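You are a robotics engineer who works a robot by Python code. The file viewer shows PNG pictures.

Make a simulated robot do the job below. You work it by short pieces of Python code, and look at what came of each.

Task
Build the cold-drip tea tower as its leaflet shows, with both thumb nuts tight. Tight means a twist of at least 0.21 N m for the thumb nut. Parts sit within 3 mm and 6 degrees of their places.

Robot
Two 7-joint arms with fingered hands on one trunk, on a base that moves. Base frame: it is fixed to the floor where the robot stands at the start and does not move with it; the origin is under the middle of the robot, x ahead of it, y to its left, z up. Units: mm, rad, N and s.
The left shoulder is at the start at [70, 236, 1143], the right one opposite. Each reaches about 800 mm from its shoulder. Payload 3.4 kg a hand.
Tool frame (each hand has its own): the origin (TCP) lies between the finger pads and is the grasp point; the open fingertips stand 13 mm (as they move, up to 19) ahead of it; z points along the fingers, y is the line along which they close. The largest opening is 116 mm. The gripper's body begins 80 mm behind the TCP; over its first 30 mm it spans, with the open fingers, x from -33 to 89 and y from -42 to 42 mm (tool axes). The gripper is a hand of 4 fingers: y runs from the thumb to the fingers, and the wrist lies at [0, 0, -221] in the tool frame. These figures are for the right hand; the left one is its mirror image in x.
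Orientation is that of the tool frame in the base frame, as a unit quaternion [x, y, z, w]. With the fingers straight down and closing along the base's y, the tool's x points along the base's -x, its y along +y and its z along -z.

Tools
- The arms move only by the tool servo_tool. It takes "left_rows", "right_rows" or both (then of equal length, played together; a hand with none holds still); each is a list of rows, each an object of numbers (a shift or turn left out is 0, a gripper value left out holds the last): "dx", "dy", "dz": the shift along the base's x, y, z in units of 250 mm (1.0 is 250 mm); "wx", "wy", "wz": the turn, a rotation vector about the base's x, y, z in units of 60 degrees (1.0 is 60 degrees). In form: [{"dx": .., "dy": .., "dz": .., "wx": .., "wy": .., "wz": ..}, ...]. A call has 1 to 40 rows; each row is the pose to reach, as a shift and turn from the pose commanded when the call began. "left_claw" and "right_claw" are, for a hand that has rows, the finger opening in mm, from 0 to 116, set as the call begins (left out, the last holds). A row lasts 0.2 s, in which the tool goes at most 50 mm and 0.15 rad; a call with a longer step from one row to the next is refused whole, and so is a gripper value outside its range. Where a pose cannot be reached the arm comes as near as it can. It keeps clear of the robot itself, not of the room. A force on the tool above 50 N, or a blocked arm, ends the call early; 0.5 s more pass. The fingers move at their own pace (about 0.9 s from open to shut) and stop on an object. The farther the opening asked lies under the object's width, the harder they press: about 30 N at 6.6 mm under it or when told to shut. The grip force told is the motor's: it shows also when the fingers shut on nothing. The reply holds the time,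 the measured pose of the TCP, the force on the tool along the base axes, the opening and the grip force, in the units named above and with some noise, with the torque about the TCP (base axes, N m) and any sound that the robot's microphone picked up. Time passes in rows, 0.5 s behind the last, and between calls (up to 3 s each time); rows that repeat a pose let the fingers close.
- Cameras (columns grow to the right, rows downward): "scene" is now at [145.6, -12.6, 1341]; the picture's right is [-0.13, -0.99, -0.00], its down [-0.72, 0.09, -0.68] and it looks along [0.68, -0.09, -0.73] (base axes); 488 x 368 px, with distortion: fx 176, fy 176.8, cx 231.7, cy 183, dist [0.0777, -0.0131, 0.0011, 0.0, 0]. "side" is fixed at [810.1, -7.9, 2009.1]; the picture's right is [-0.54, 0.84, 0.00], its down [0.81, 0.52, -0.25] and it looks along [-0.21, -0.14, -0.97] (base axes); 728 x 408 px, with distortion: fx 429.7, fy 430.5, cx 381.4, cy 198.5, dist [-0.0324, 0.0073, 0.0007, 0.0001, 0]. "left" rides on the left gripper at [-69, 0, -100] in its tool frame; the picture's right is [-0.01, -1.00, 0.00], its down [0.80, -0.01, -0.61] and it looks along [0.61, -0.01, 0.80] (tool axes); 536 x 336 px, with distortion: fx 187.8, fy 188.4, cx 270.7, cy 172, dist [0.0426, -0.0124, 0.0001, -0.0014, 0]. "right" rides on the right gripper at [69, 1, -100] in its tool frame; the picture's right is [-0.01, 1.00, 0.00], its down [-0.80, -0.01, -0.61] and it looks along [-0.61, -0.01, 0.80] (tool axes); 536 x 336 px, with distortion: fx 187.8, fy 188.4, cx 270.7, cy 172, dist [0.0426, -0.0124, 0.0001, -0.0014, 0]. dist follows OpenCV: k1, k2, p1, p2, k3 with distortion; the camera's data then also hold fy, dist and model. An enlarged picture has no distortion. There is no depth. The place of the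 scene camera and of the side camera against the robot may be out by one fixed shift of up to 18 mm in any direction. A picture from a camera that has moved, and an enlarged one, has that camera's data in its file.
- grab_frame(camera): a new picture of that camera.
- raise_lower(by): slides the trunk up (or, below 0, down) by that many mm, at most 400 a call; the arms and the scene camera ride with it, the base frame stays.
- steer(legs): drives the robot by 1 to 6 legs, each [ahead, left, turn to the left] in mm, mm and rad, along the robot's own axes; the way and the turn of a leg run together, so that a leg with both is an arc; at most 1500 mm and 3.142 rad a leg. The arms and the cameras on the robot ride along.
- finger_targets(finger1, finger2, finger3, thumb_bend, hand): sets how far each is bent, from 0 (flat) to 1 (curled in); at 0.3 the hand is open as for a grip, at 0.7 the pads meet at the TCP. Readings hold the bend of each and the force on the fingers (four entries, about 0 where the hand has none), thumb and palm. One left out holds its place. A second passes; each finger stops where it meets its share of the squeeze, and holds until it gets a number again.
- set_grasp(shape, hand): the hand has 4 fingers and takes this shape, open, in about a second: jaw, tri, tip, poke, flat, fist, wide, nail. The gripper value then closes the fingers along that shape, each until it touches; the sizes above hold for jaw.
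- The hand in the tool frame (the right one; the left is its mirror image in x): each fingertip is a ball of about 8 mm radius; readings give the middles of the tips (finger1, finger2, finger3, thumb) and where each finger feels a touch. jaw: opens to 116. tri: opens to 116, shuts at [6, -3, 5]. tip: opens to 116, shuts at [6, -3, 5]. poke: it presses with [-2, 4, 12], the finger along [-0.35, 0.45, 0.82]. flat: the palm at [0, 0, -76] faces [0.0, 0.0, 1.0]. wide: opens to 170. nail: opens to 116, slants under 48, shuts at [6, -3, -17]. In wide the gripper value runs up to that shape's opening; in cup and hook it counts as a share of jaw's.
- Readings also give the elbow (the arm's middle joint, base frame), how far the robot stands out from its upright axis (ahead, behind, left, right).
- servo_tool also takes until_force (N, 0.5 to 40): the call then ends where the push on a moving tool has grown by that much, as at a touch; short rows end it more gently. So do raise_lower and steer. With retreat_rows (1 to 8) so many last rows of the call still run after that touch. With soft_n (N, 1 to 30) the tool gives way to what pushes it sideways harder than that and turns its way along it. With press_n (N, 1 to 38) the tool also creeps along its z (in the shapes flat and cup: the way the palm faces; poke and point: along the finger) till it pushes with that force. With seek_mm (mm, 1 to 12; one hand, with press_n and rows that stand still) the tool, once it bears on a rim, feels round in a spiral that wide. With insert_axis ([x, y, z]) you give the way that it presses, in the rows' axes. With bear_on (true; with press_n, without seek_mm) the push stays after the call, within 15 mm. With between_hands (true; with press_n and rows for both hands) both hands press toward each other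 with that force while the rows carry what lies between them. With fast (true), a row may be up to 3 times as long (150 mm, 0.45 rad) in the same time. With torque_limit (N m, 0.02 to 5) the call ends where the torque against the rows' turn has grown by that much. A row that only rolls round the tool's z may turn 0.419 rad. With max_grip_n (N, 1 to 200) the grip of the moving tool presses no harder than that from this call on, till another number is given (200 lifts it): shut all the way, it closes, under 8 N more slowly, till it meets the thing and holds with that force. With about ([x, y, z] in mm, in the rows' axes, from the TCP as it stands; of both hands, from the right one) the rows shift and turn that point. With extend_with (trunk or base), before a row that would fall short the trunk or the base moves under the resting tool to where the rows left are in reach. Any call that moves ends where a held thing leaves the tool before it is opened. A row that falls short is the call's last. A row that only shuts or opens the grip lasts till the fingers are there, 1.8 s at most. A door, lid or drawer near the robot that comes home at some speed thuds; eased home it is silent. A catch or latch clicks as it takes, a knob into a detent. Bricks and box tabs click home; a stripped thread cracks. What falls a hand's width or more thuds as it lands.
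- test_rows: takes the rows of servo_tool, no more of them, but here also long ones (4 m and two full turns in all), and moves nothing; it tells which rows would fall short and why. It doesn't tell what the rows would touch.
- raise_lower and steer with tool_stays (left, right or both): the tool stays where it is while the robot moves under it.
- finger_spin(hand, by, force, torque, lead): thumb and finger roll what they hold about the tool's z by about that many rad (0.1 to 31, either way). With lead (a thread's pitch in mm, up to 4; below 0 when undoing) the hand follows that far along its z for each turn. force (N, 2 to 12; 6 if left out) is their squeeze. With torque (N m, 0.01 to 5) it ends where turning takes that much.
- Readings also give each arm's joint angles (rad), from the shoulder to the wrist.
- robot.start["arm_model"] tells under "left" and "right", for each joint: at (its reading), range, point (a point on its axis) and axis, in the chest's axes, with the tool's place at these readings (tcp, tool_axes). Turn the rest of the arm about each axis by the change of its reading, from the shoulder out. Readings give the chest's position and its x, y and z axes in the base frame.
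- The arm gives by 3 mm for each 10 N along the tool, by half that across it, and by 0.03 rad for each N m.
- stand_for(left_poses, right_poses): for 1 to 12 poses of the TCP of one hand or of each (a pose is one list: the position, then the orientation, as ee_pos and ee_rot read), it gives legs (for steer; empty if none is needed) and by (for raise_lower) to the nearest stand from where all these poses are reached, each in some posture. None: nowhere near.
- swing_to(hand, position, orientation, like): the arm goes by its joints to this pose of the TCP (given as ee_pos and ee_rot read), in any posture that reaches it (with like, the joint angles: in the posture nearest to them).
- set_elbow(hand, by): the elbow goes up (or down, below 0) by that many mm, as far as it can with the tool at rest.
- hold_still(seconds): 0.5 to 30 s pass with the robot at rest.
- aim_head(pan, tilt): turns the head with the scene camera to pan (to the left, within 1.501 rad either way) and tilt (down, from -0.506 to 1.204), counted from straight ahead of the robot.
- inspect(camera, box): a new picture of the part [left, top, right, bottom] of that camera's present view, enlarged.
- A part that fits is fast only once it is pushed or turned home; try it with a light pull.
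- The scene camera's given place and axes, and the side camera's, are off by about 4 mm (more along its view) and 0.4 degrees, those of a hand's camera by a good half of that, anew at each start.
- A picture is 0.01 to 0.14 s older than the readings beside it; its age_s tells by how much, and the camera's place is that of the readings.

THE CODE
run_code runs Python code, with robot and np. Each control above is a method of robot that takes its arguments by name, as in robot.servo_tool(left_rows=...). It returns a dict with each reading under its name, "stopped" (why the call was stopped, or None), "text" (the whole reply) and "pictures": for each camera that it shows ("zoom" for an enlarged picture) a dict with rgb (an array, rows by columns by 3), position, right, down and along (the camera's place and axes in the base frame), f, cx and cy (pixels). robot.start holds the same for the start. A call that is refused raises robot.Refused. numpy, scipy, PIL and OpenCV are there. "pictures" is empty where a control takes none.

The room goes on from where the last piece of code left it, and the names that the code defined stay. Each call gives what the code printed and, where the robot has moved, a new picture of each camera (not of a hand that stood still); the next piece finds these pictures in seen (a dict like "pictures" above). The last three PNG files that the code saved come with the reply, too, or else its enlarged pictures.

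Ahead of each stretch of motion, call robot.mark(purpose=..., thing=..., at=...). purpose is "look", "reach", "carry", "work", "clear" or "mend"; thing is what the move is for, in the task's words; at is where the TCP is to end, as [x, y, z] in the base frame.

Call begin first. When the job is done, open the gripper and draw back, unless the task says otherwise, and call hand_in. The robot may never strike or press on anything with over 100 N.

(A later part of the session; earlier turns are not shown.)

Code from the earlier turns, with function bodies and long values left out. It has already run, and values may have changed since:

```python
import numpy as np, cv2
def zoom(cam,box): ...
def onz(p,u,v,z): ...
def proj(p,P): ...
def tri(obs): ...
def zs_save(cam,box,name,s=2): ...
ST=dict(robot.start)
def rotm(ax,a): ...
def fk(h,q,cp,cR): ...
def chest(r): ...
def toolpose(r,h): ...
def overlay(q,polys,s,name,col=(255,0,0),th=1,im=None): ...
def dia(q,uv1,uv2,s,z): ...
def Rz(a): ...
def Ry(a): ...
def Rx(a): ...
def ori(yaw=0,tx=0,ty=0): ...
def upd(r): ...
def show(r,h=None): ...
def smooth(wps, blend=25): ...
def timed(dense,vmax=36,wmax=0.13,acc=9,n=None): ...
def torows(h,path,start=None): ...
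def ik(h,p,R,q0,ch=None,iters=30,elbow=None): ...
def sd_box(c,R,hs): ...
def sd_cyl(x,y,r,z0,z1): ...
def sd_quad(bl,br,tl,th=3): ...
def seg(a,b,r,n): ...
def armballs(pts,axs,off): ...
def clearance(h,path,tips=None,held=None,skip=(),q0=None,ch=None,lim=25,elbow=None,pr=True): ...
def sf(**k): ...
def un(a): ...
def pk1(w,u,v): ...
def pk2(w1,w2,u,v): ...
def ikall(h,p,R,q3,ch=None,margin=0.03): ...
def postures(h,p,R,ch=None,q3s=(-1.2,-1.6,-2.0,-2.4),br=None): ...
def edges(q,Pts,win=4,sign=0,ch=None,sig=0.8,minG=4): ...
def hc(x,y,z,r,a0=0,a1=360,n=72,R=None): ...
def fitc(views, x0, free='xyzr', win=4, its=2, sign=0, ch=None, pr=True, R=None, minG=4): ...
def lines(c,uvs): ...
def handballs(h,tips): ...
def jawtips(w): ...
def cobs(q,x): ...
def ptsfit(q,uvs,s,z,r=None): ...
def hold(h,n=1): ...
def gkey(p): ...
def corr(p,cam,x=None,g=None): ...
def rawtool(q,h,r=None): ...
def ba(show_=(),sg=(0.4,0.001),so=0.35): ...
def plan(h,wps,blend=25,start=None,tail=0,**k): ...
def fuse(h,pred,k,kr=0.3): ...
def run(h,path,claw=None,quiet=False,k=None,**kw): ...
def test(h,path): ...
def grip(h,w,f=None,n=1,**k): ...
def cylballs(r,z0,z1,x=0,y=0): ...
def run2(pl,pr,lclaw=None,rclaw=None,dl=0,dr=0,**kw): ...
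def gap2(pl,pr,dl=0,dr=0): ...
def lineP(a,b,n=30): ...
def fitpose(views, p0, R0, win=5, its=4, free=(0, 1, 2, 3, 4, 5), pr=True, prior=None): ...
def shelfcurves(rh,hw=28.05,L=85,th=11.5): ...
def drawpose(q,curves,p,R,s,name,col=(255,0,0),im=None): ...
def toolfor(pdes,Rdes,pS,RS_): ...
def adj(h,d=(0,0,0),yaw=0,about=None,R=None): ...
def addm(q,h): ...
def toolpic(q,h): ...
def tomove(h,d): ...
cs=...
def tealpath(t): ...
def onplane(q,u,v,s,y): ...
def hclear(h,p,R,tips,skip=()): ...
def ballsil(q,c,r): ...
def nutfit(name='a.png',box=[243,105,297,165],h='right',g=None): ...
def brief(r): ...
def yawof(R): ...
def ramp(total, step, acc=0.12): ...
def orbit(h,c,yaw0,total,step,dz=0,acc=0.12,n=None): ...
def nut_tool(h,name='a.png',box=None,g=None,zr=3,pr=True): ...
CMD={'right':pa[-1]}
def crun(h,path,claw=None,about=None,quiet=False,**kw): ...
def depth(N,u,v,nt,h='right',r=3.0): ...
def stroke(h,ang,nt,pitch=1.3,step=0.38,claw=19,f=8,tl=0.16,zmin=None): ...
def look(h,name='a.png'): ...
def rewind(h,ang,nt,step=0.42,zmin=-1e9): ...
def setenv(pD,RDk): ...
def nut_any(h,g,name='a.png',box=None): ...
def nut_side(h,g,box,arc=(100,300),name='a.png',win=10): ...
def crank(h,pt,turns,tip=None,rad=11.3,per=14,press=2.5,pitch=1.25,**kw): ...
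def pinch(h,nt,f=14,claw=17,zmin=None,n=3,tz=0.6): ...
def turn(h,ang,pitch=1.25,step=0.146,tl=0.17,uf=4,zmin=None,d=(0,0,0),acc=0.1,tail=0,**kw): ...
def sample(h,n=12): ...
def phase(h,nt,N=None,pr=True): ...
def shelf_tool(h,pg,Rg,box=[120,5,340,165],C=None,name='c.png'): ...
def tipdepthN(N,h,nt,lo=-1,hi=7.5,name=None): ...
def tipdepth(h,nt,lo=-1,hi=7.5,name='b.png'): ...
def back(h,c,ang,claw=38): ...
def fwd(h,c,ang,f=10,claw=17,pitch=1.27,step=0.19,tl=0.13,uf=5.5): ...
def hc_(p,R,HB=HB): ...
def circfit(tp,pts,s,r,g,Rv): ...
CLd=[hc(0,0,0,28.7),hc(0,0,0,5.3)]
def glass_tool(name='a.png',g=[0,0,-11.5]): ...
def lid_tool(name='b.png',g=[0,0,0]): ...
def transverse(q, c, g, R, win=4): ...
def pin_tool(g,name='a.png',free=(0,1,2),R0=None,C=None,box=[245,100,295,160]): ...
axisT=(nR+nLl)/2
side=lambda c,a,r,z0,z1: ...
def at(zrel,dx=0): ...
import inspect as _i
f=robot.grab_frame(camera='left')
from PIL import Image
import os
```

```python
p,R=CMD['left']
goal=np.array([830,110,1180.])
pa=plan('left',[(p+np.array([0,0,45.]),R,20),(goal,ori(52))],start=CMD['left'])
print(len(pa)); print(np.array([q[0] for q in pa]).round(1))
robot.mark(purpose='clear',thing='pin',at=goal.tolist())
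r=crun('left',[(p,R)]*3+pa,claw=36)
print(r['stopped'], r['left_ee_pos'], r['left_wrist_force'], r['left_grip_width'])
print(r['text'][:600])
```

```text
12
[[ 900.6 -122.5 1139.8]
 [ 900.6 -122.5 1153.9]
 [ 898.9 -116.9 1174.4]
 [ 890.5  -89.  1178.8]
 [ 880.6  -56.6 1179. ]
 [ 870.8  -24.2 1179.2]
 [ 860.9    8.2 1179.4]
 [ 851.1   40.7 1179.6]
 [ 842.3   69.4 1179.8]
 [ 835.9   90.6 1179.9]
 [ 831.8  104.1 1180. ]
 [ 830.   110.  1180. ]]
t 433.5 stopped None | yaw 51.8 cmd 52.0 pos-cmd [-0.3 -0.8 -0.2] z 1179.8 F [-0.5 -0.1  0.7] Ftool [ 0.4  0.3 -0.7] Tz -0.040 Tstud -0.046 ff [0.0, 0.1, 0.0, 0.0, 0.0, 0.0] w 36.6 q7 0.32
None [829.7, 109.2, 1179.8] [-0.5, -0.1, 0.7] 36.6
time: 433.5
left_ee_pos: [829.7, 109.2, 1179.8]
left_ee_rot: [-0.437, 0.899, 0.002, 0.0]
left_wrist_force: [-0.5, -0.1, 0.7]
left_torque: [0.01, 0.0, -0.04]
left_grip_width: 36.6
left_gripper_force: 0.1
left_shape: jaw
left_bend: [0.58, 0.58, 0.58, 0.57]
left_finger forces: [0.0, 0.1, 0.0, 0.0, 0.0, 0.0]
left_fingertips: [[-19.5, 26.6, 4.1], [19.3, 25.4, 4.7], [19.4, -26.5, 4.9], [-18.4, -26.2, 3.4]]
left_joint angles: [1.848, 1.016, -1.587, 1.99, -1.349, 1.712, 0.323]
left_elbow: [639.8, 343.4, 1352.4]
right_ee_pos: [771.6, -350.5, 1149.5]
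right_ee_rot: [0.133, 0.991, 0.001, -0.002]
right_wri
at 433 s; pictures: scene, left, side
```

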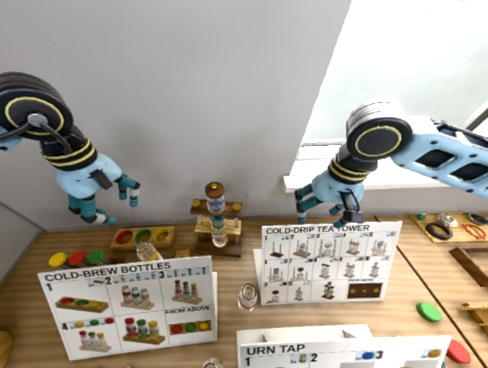

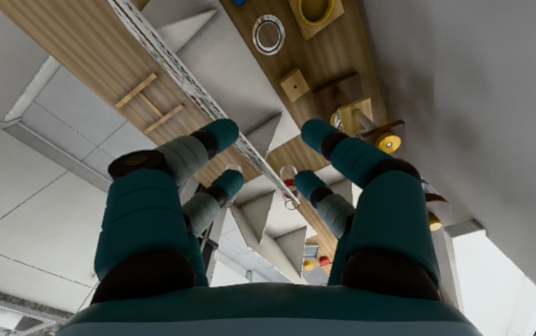

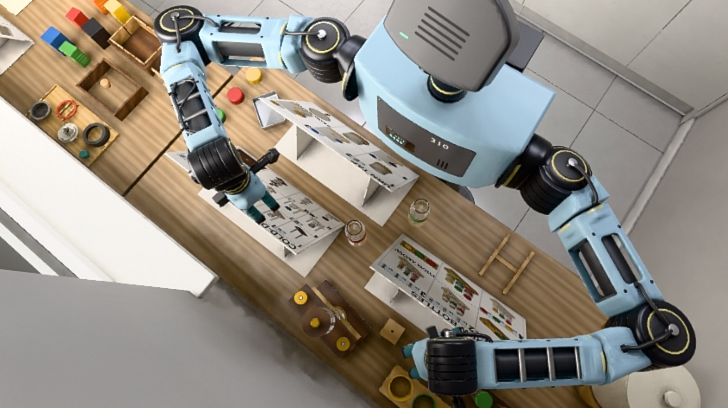

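```python
def shot(cam,box,nm,s=2):
    r=robot.inspect(camera=cam,box=box)
    z=r['pictures']['zoom']
    im=Image.fromarray(z['rgb'])
    im.resize((int(im.size[0]*s),int(im.size[1]*s)),Image.LANCZOS).save(nm)
    return z
zA=shot('scene',[165,175,275,260],'c_scene.png',2.5)
zB=shot('side',[280,275,370,365],'c_side.png',2)
zC=shot('scene',[258,218,404,310],'c_leaf.png',3)
```

```text
at 433 s; pictures: c_scene.png, c_side.png, c_leaf.png
```

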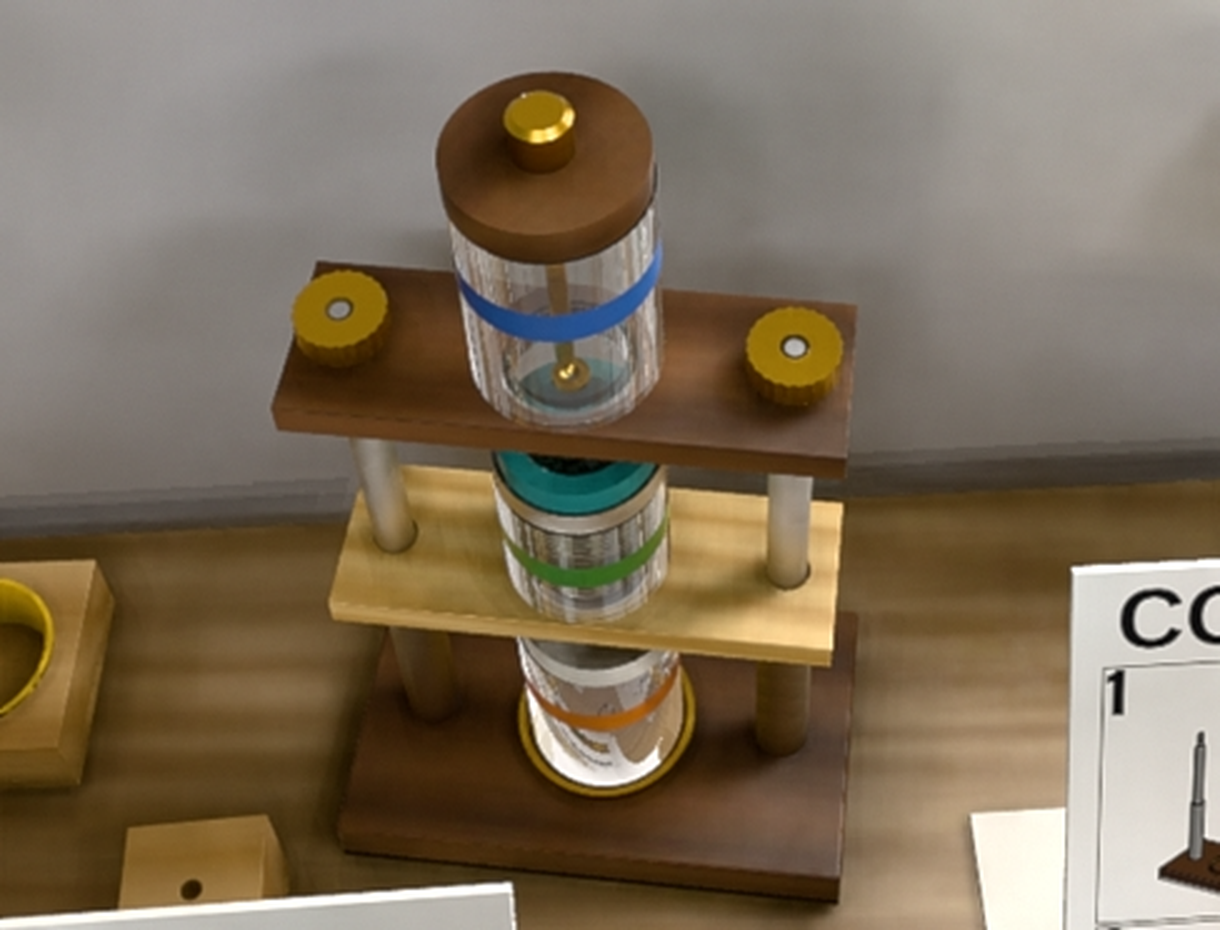

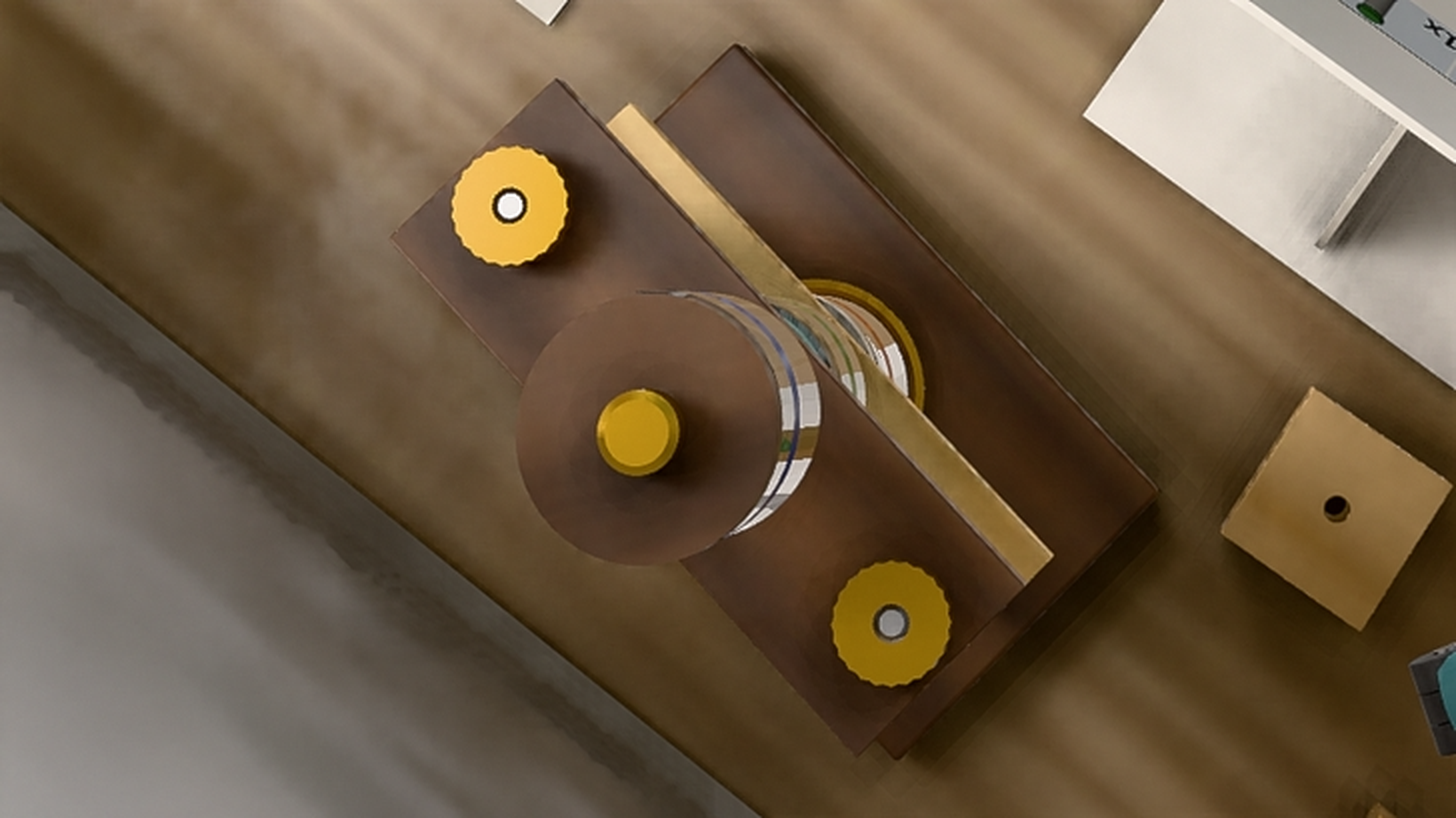

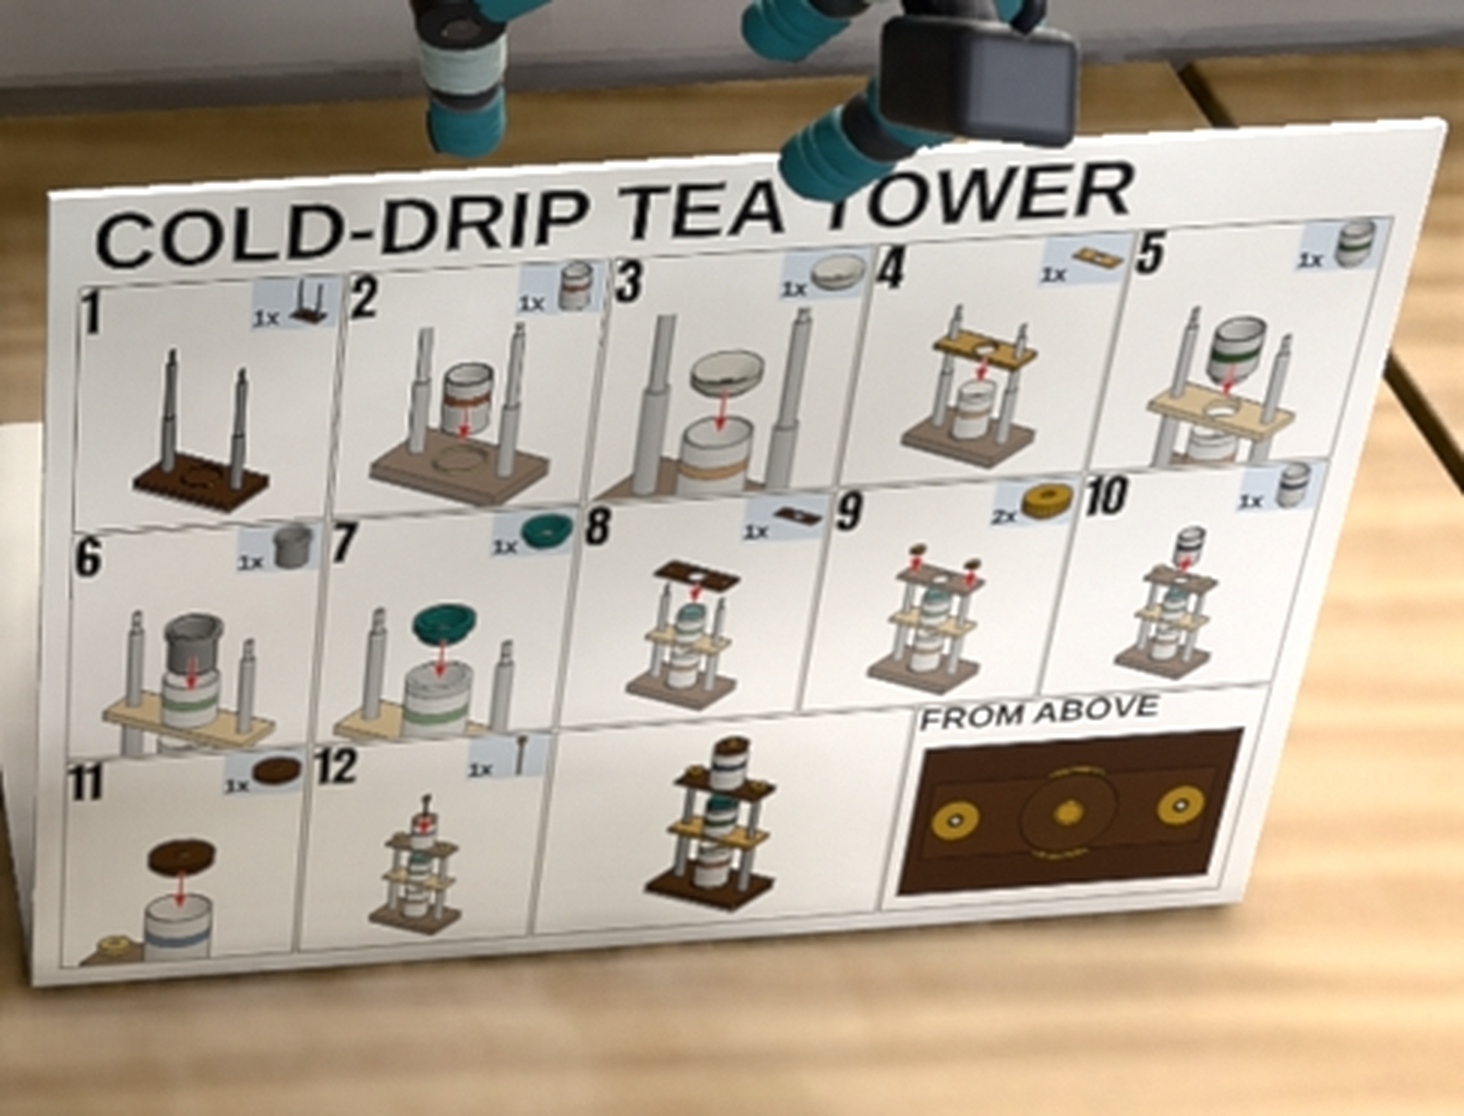

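```python
import types,dis
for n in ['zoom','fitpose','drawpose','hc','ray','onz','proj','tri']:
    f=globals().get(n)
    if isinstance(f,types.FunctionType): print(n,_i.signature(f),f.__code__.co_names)
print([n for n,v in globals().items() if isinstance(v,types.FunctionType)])
print(type(CLd), len(CLd), [type(c) for c in CLd])
print(axisT)
for z in (zA,zB): print({k:(np.array(v).round(3).tolist() if k!='rgb' else v.shape) for k,v in z.items()})
```

```text
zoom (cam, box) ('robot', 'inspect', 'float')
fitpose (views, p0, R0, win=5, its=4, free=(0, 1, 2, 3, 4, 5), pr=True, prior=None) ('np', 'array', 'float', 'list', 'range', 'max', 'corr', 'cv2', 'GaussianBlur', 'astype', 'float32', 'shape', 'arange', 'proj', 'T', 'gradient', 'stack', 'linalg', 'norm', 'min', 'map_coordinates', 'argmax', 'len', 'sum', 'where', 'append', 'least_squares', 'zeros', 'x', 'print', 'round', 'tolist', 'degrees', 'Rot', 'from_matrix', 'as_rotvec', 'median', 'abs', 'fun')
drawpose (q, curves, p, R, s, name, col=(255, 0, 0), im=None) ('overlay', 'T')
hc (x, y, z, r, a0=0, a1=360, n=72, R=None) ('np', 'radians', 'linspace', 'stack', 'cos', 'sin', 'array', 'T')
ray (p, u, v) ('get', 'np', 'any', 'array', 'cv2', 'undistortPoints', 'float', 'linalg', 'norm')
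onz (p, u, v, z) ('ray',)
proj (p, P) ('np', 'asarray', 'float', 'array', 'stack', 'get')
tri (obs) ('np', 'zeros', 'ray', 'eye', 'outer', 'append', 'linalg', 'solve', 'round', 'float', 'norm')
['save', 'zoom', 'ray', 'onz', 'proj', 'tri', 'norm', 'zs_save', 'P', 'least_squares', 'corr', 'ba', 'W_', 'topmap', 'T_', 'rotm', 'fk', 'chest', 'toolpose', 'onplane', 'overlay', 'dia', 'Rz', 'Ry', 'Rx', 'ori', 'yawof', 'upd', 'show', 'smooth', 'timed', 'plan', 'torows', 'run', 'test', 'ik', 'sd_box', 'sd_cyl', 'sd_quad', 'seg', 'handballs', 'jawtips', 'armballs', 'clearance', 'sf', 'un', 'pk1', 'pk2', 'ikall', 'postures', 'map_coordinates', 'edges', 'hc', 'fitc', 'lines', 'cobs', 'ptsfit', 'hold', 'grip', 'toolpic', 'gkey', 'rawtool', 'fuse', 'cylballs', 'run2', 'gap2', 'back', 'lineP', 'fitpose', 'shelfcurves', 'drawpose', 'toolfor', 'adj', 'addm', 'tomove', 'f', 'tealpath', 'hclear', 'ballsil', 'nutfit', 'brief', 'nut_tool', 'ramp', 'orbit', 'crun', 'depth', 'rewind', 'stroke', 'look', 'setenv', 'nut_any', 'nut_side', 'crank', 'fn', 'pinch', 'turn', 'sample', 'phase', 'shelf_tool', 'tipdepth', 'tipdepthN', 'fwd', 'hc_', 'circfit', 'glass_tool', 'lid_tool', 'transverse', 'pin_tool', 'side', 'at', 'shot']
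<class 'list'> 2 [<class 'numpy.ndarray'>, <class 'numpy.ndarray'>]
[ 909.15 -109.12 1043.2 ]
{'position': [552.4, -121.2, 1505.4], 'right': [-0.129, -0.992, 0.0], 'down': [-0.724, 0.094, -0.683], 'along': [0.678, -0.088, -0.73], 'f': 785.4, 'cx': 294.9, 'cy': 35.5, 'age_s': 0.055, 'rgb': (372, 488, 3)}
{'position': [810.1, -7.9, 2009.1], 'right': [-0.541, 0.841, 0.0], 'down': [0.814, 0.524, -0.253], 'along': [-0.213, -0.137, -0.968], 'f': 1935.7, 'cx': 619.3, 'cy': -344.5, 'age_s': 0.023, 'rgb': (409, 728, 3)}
at 433 s; pictures: none, as the robot has not moved
```

```python
qs=zoom('side',[280,275,370,365]); qc=zoom('scene',[186,176,250,225])
print(qs['rgb'].shape,qc['rgb'].shape)
import inspect
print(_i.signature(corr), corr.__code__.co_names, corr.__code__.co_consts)
cs=corr(qs,'side') if len(_i.signature(corr).parameters)>1 else corr(qs)
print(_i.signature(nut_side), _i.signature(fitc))
print(cs['position'],qs['position'])
```

```text
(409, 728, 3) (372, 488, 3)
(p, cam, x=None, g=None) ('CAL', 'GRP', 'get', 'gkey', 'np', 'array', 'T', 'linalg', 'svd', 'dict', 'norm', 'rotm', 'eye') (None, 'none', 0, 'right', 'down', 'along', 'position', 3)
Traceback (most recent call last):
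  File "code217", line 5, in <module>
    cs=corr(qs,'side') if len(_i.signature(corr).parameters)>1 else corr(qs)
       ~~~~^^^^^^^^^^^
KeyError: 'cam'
at 433 s; pictures: 629_zoom.png, 630_zoom.png
```

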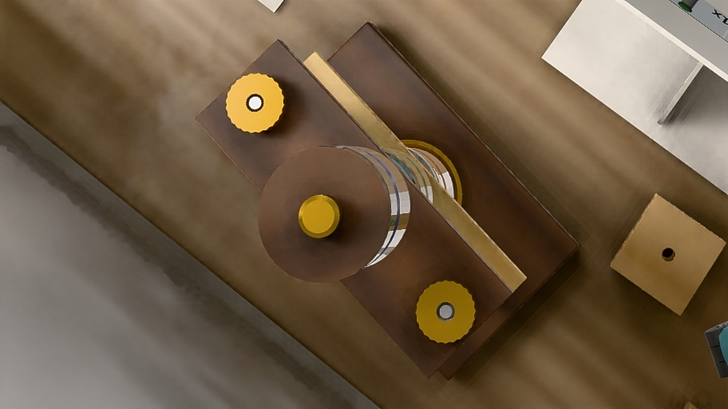

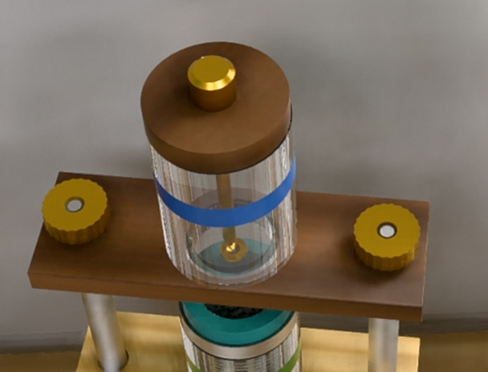

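```python
qs['cam']='side'; qc['cam']='scene'
cs=corr(qs,'side'); cc=corr(qc,'scene')
print(cs['position'],cc['position'])
import cv2
def blob(q,seed,fn,rad):
    im=q['rgb'].astype(float); H,W=im.shape[:2]
    m=fn(im).astype(np.uint8)
    yy,xx=np.mgrid[:H,:W]; m[(xx-seed[0])**2+(yy-seed[1])**2>rad**2]=0
    ys,xs=np.nonzero(m); return np.array([xs.mean(),ys.mean()]),len(xs)
white=lambda im:(im.min(2)>150)&(im.max(2)-im.min(2)<50)
S={}
for nm,q,seeds in [('side',qs,[(255,102),(445,311)]),('scene',qc,[(74,204),(387,231)])]:
    S[nm]=[blob(q,s,white,10) for s in seeds]; print(nm,S[nm])
st=[]
for i in range(2):
    res=tri([(cs,*S['side'][i][0]),(cc,*S['scene'][i][0])]); print(res); st.append(res)
cv2.imwrite('d1.png',cv2.cvtColor(cv2.resize(qs['rgb'][130:300,240:430],None,fx=6,fy=6,interpolation=cv2.INTER_CUBIC),cv2.COLOR_RGB2BGR))
cv2.imwrite('d2.png',cv2.cvtColor(cv2.resize(qc['rgb'][25:300,120:320],None,fx=4,fy=4,interpolation=cv2.INTER_CUBIC),cv2.COLOR_RGB2BGR))
```

```text
[ 821.91   -9.9  2013.75] [ 560.85 -118.05 1514.86]
code218:9: RuntimeWarning: Mean of empty slice.
  ys,xs=np.nonzero(m); return np.array([xs.mean(),ys.mean()]),len(xs)
numpy/_core/_methods.py:144: RuntimeWarning: invalid value encountered in scalar divide
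  ret = ret.dtype.type(ret / rcount)
side [(array([254.58, 102.48]), 120), (array([nan, nan]), 0)]
scene [(array([nan, nan]), 0), (array([386.7 , 230.81]), 108)]
(array([nan, nan, nan]), [nan, nan])
(array([nan, nan, nan]), [nan, nan])
at 433 s; pictures: d1.png, d2.png
```

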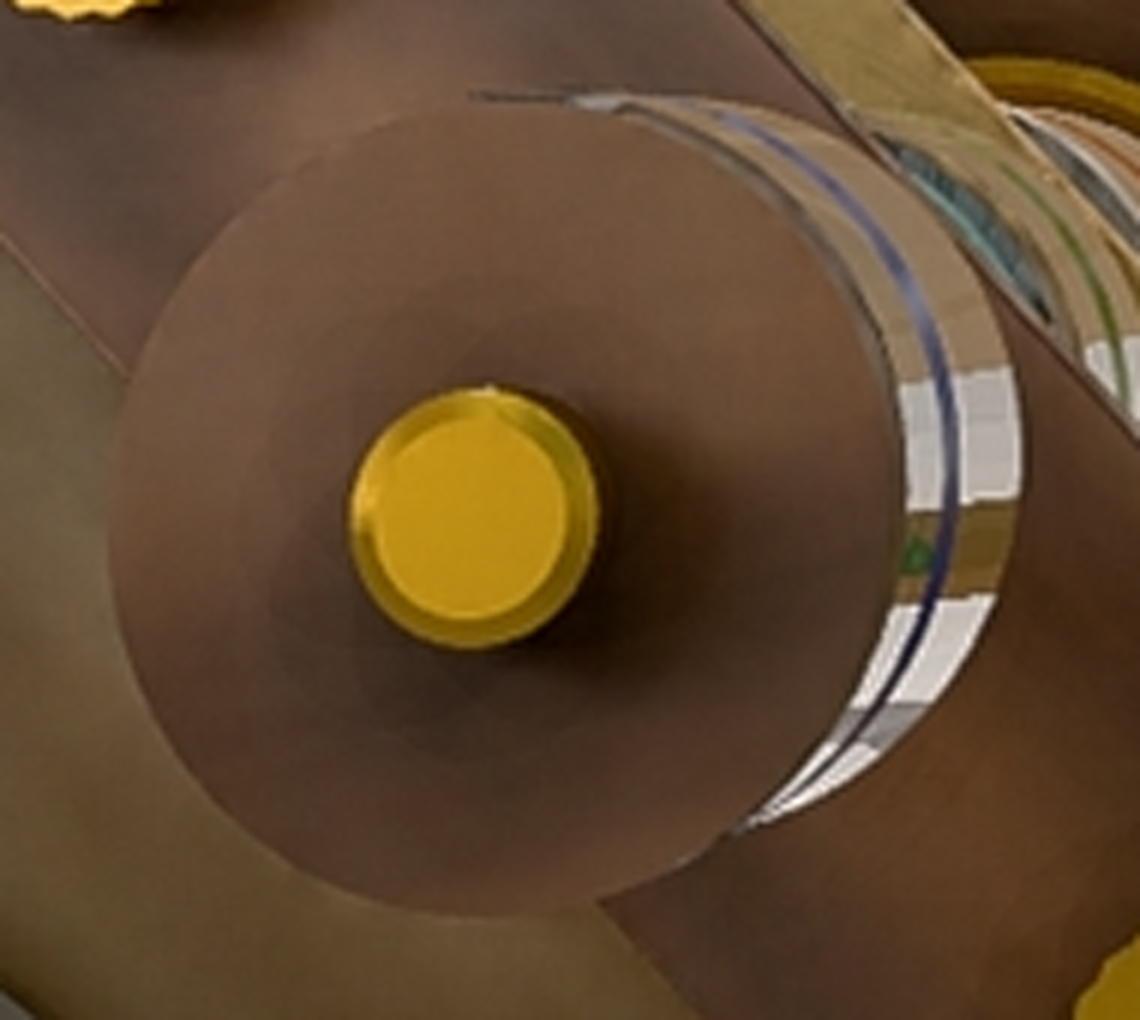

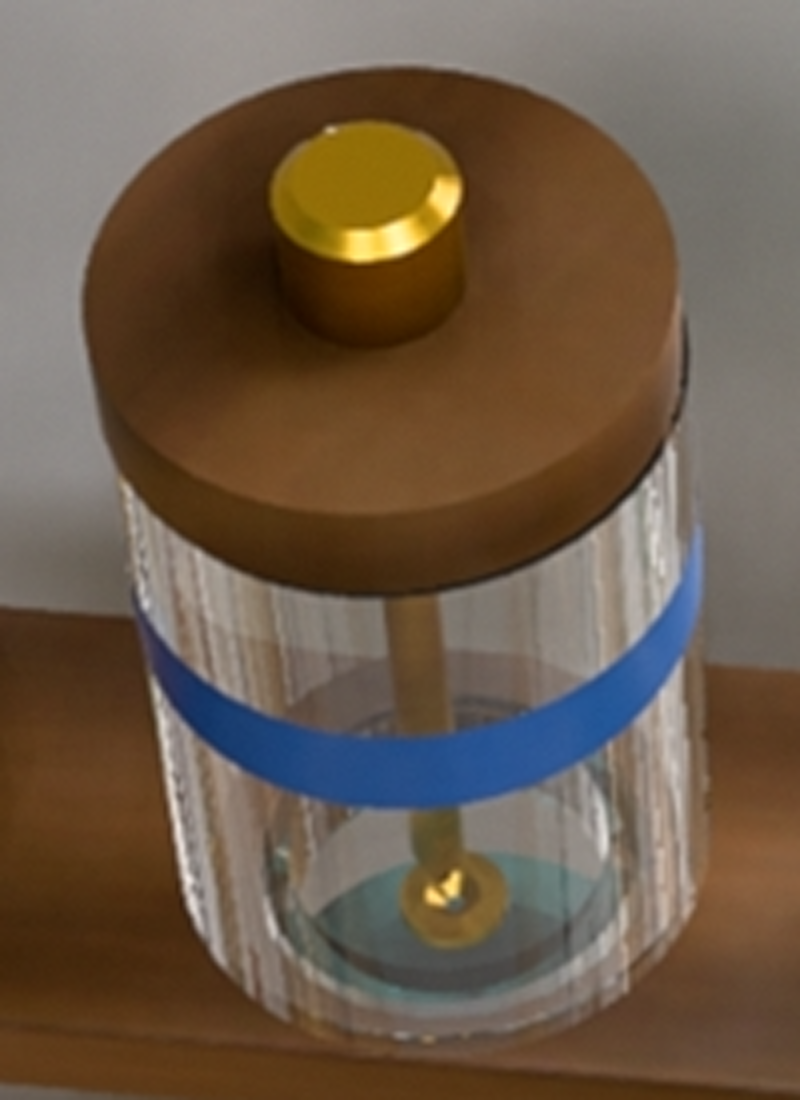

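```python
white=lambda im:(im.min(2)>105)&(im.max(2)-im.min(2)<45)
S={}
for nm,q,seeds in [('side',qs,[(255,102),(445,311)]),('scene',qc,[(387,231),(74,204)])]:
    S[nm]=[blob(q,s,white,10) for s in seeds]; print(nm,S[nm])
st=[]
for i in range(2):
    res=tri([(cs,*S['side'][i][0]),(cc,*S['scene'][i][0])]); print(res); st.append(res[0])
mid=(st[0]+st[1])/2; print('mid',mid,'dist',np.linalg.norm(st[0]-st[1]))
# pin top centre
ps=np.array([240+(470+0.5)/6-0.5,130+(518+0.5)/6-0.5]); pc=np.array([120+(366+0.5)/4-0.5,25+(178+0.5)/4-0.5])
res=tri([(cs,*ps),(cc,*pc)]); print('pin top',res, res[0]-mid)
# lid top circle by points
def U(pts,x0,y0,s): return [(x0+(a+0.5)/s-0.5,y0+(b+0.5)/s-0.5) for a,b in pts]
Ls=U([(108,550),(128,385),(200,250),(300,160),(400,115),(130,660),(200,780),(300,868),(400,908),(480,918),(600,900)],240,130,6)
Lc=U([(84,295),(110,205),(200,118),(300,78),(400,66),(500,78),(600,135),(660,205),(680,280),(640,390),(560,465),(460,505),(360,514),(260,497),(160,440),(100,360)],120,25,4)
def resid(x):
    out=[]
    for c,L in((cs,Ls),(cc,Lc)):
        for u,v in L:
            P_=onz(c,u,v,x[2]); out.append(np.hypot(P_[0]-x[0],P_[1]-x[1])-x[3])
    return out
from scipy.optimize import least_squares
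f_=least_squares(resid,[909,-109,1121,28.7]); print('lid',f_.x,np.std(f_.fun), f_.x[:3]-mid)
# valve centre + pin point
print('valve ray at axis:',[ (z,onz(cc,*U([(455,900)],120,25,4)[0],z).round(1)) for z in (1020,1025,1030,1035)])
```

```text
side [(array([254.68, 102.61]), 130), (array([445.44, 311.07]), 126)]
scene [(array([386.5 , 230.92]), 128), (array([ 74.01, 205.05]), 97)]
(array([ 893.86, -175.11, 1042.68]), [0.2, 0.2])
(array([ 924.27,  -42.58, 1043.39]), [0.2, 0.2])
mid [ 909.07 -108.84 1043.04] dist 135.97600742407474
pin top (array([ 911.65, -108.38, 1135.23]), [0.1, 0.1]) [ 2.58  0.46 92.2 ]
lid [ 911.16 -108.82 1120.76   28.98] 0.36524985449908487 [ 2.09  0.03 77.73]
valve ray at axis: [(1020, array([ 908.5, -108.9, 1020. ])), (1025, array([ 905., -109., 1025.])), (1030, array([ 901.5, -109.1, 1030. ])), (1035, array([ 898. , -109.2, 1035. ]))]
at 433 s; pictures: none, as the robot has not moved
```

```python
qb=zoom('scene',[190,222,248,262]); qb['cam']='scene'; cb=corr(qb,'scene')
def crop(q,x0,y0,x1,y1,s):
    return cv2.resize(q['rgb'][y0:y1,x0:x1],None,fx=s,fy=s,interpolation=cv2.INTER_CUBIC)
g=lambda im:(255*(im/255.)**0.6).astype(np.uint8)
t=[crop(qs,350,5,390,45,10),crop(qs,558,225,598,265,10),crop(qs,425,355,465,395,10)]
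Image.fromarray(g(np.hstack(t))).save('e1.png')
Image.fromarray(g(cv2.resize(qb['rgb'],None,fx=3,fy=3,interpolation=cv2.INTER_CUBIC))).save('e2.png')
```

```text
at 433 s; pictures: e1.png, e2.png
```

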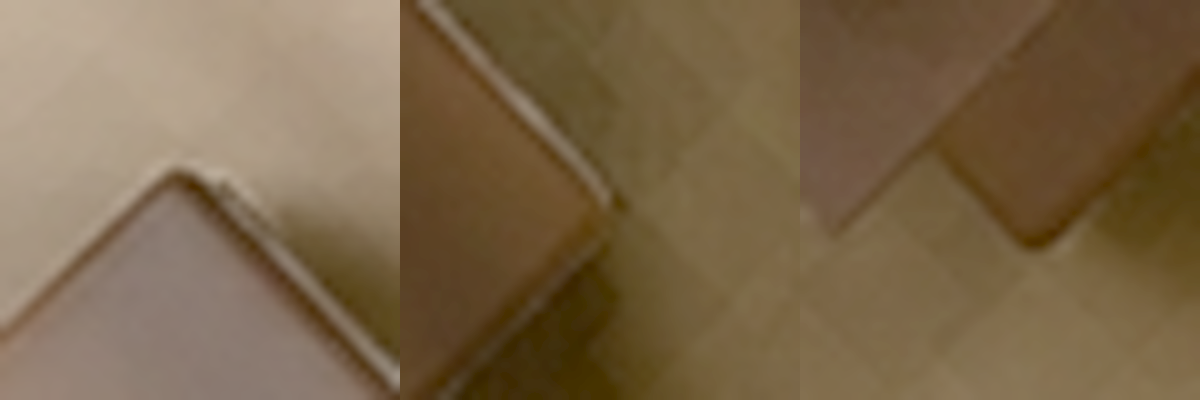

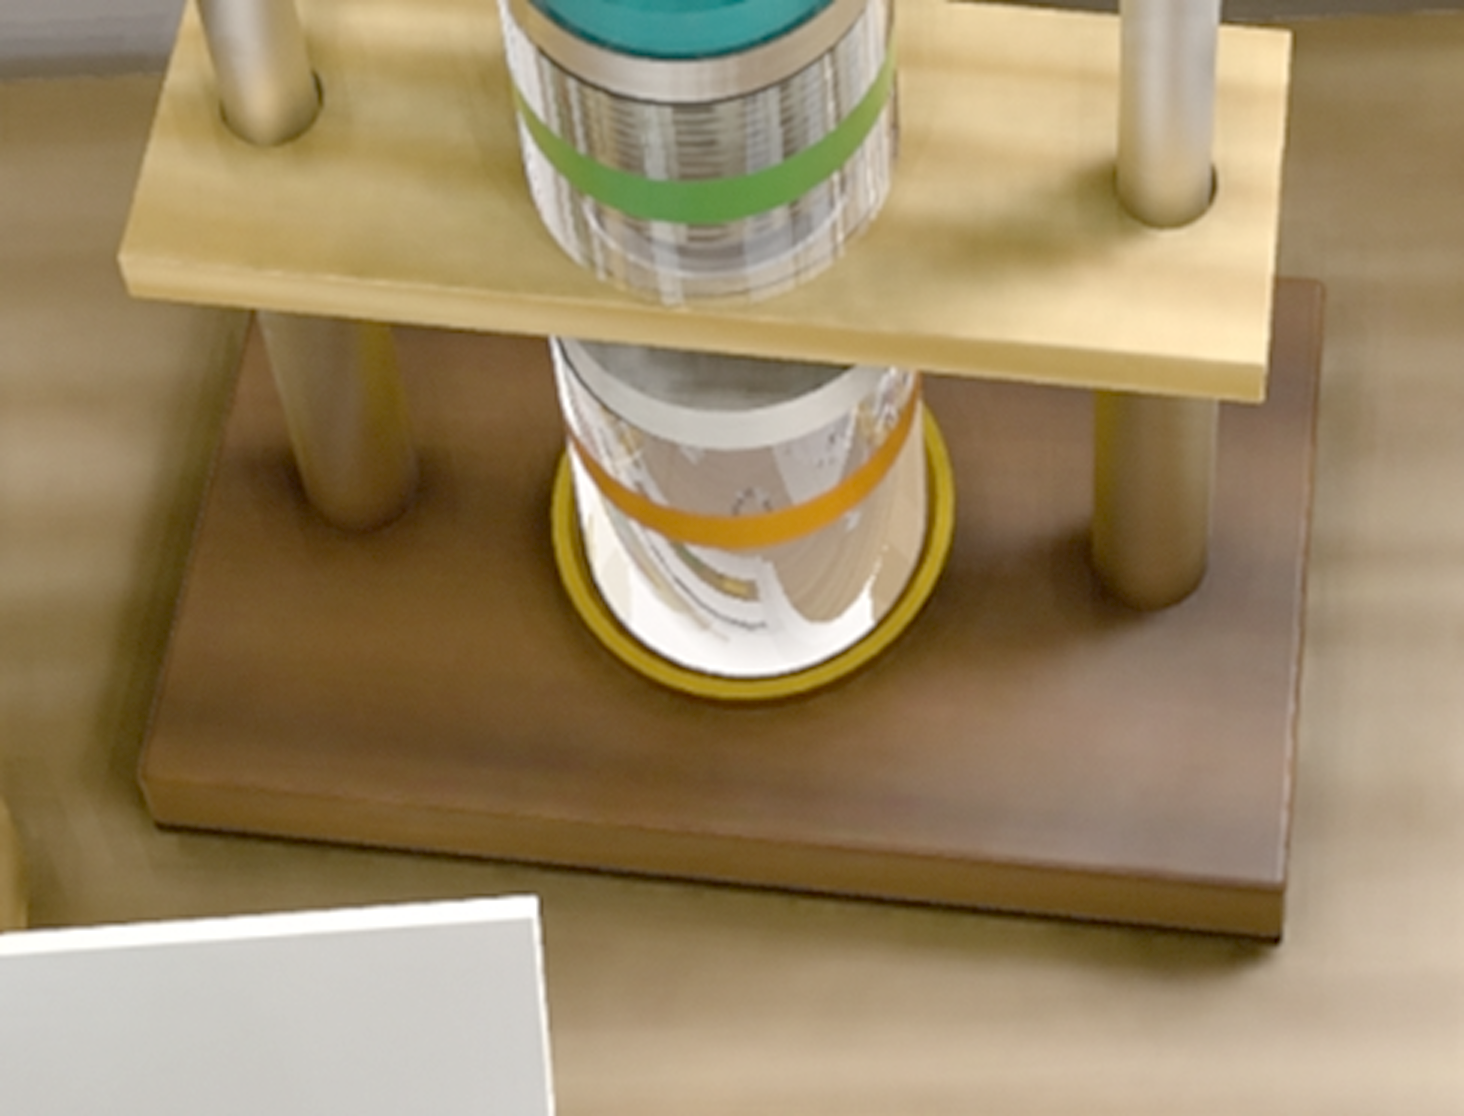

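```python
FR_s=U([(175,172)],350,5,10)[0]; FL_s=U([(200,207)],558,225,10)[0]; BL_s=U([(235,250)],425,355,10)[0]
FR_c=U([(1284,886)],0,0,3)[0]; FL_c=U([(140,772)],0,0,3)[0]; BR_c=U([(1324,281)],0,0,3)[0]
FR=tri([(cs,*FR_s),(cb,*FR_c)]); FL=tri([(cs,*FL_s),(cb,*FL_c)]); print(FR,FL)
zb=(FR[0][2]+FL[0][2])/2
BL=onz(cs,*BL_s,zb); BR=onz(cb,*BR_c,zb); print(BL,BR)
cen=(FR[0]+FL[0]+BL+BR)/4; print('base centre',cen,(FR[0]+BL)/2,(FL[0]+BR)/2, np.linalg.norm(FR[0]-FL[0]),np.linalg.norm(BL-BR),np.linalg.norm(FL[0]-BL),np.linalg.norm(FR[0]-BR))
for nm,c0 in (('all',cen),('side',(FR[0]+BL)/2),('scene',(FL[0]+BR)/2)):
    d=(mid-c0)/(mid[2]-c0[2])
    ax=lambda z:mid+d*(z-mid[2])
    print(nm,'slope',d[:2].round(4),'lid',(f_.x[:3]-ax(f_.x[2]))[:2],'pin top',(res[0]-ax(res[0][2]))[:2])
# ring
ring=U([(553,510),(565,580),(620,660),(700,697),(760,700),(830,680),(900,622),(945,550),(955,490),(940,430),(565,455)],0,0,3)
def rs(x,z): return [np.hypot(*(onz(cb,u,v,z)[:2]-x[:2]))-x[2] for u,v in ring]
for z in (zb,zb+2,zb+4): print(z,least_squares(rs,[909,-109,33],args=(z,)).x)
```

```text
(array([ 834.92, -187.61,  789.06]), [0.1, 0.1]) (array([876.62,  -4.61, 790.4 ]), [0.3, 0.3])
[982.49 -28.6  789.73] [ 939.19 -211.58  789.73]
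base centre [ 908.3  -108.1   789.73] [ 908.71 -108.1   789.4 ] [ 907.9  -108.1   790.07] 187.69071302150098 188.03375466509445 108.55497117828997 106.98841651884266
all slope [ 0. -0.] lid [1.86 0.25] pin top [2.3  0.73]
side slope [ 0. -0.] lid [1.98 0.25] pin top [2.45 0.73]
scene slope [ 0. -0.] lid [1.74 0.26] pin top [2.16 0.73]
789.7342035470411 [ 910.43 -107.71   34.21]
791.7342035470411 [ 909.46 -107.74   34.12]
793.7342035470411 [ 908.5  -107.77   34.02]
at 433 s; pictures: none, as the robot has not moved
```

```python
qp=zoom('scene',[198,178,232,204]); qp['cam']='scene'; cp=corr(qp,'scene')
pt=res[0]
im=cv2.resize(qp['rgb'],None,fx=3,fy=3,interpolation=cv2.INTER_CUBIC); im=g(im).copy()
def drawc(im,c,x,y,z,r,s,col):
    P_=hc(x,y,z,r,n=60); uv=np.array([proj(c,p_) for p_ in P_]).reshape(-1,2)
    for u,v in uv: cv2.circle(im,(int(round((u+.5)*s-.5)),int(round((v+.5)*s-.5))),2,col,-1)
drawc(im,cp,pt[0]-0.3,pt[1],f_.x[2],9.0,3,(255,0,0))
drawc(im,cp,pt[0],pt[1],pt[2]-2,9.0,3,(0,0,255))
drawc(im,cp,*f_.x[:3],f_.x[3],3,(0,255,0))
Image.fromarray(im).save('f1.png')
# blue band, two views
Bs=U([(722,115),(800,160),(870,232),(915,305),(945,400),(950,480),(935,590),(900,665),(850,735)],240,130,6)
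Bc=U([(140,615),(175,670),(240,712),(320,735),(400,738),(480,727),(560,697),(630,648),(680,585)],120,25,4)
def rb(x):
    out=[np.hypot(*(onz(cs,u,v,x[2]-4)[:2]-x[:2]))-x[3] for u,v in Bs]+[np.hypot(*(onz(cc,u,v,x[2])[:2]-x[:2]))-x[3] for u,v in Bc]
    return out
fb=least_squares(rb,[909,-109,1075,29]); print('blue band',fb.x,np.std(fb.fun),fb.x[:2]-mid[:2])
fr=robot.grab_frame(camera='side')['pictures']['side']['rgb']
Image.fromarray(fr).resize((1456,816),Image.LANCZOS).save('f2.png')
st0=robot.start['pictures']['side']['rgb']; Image.fromarray(st0).resize((1456,816),Image.LANCZOS).save('f3.png')
```

```text
blue band [ 910.33 -108.89 1086.     28.88] 0.4035623086895233 [ 1.26 -0.05]
at 433 s; pictures: f1.png, f2.png, f3.png
```

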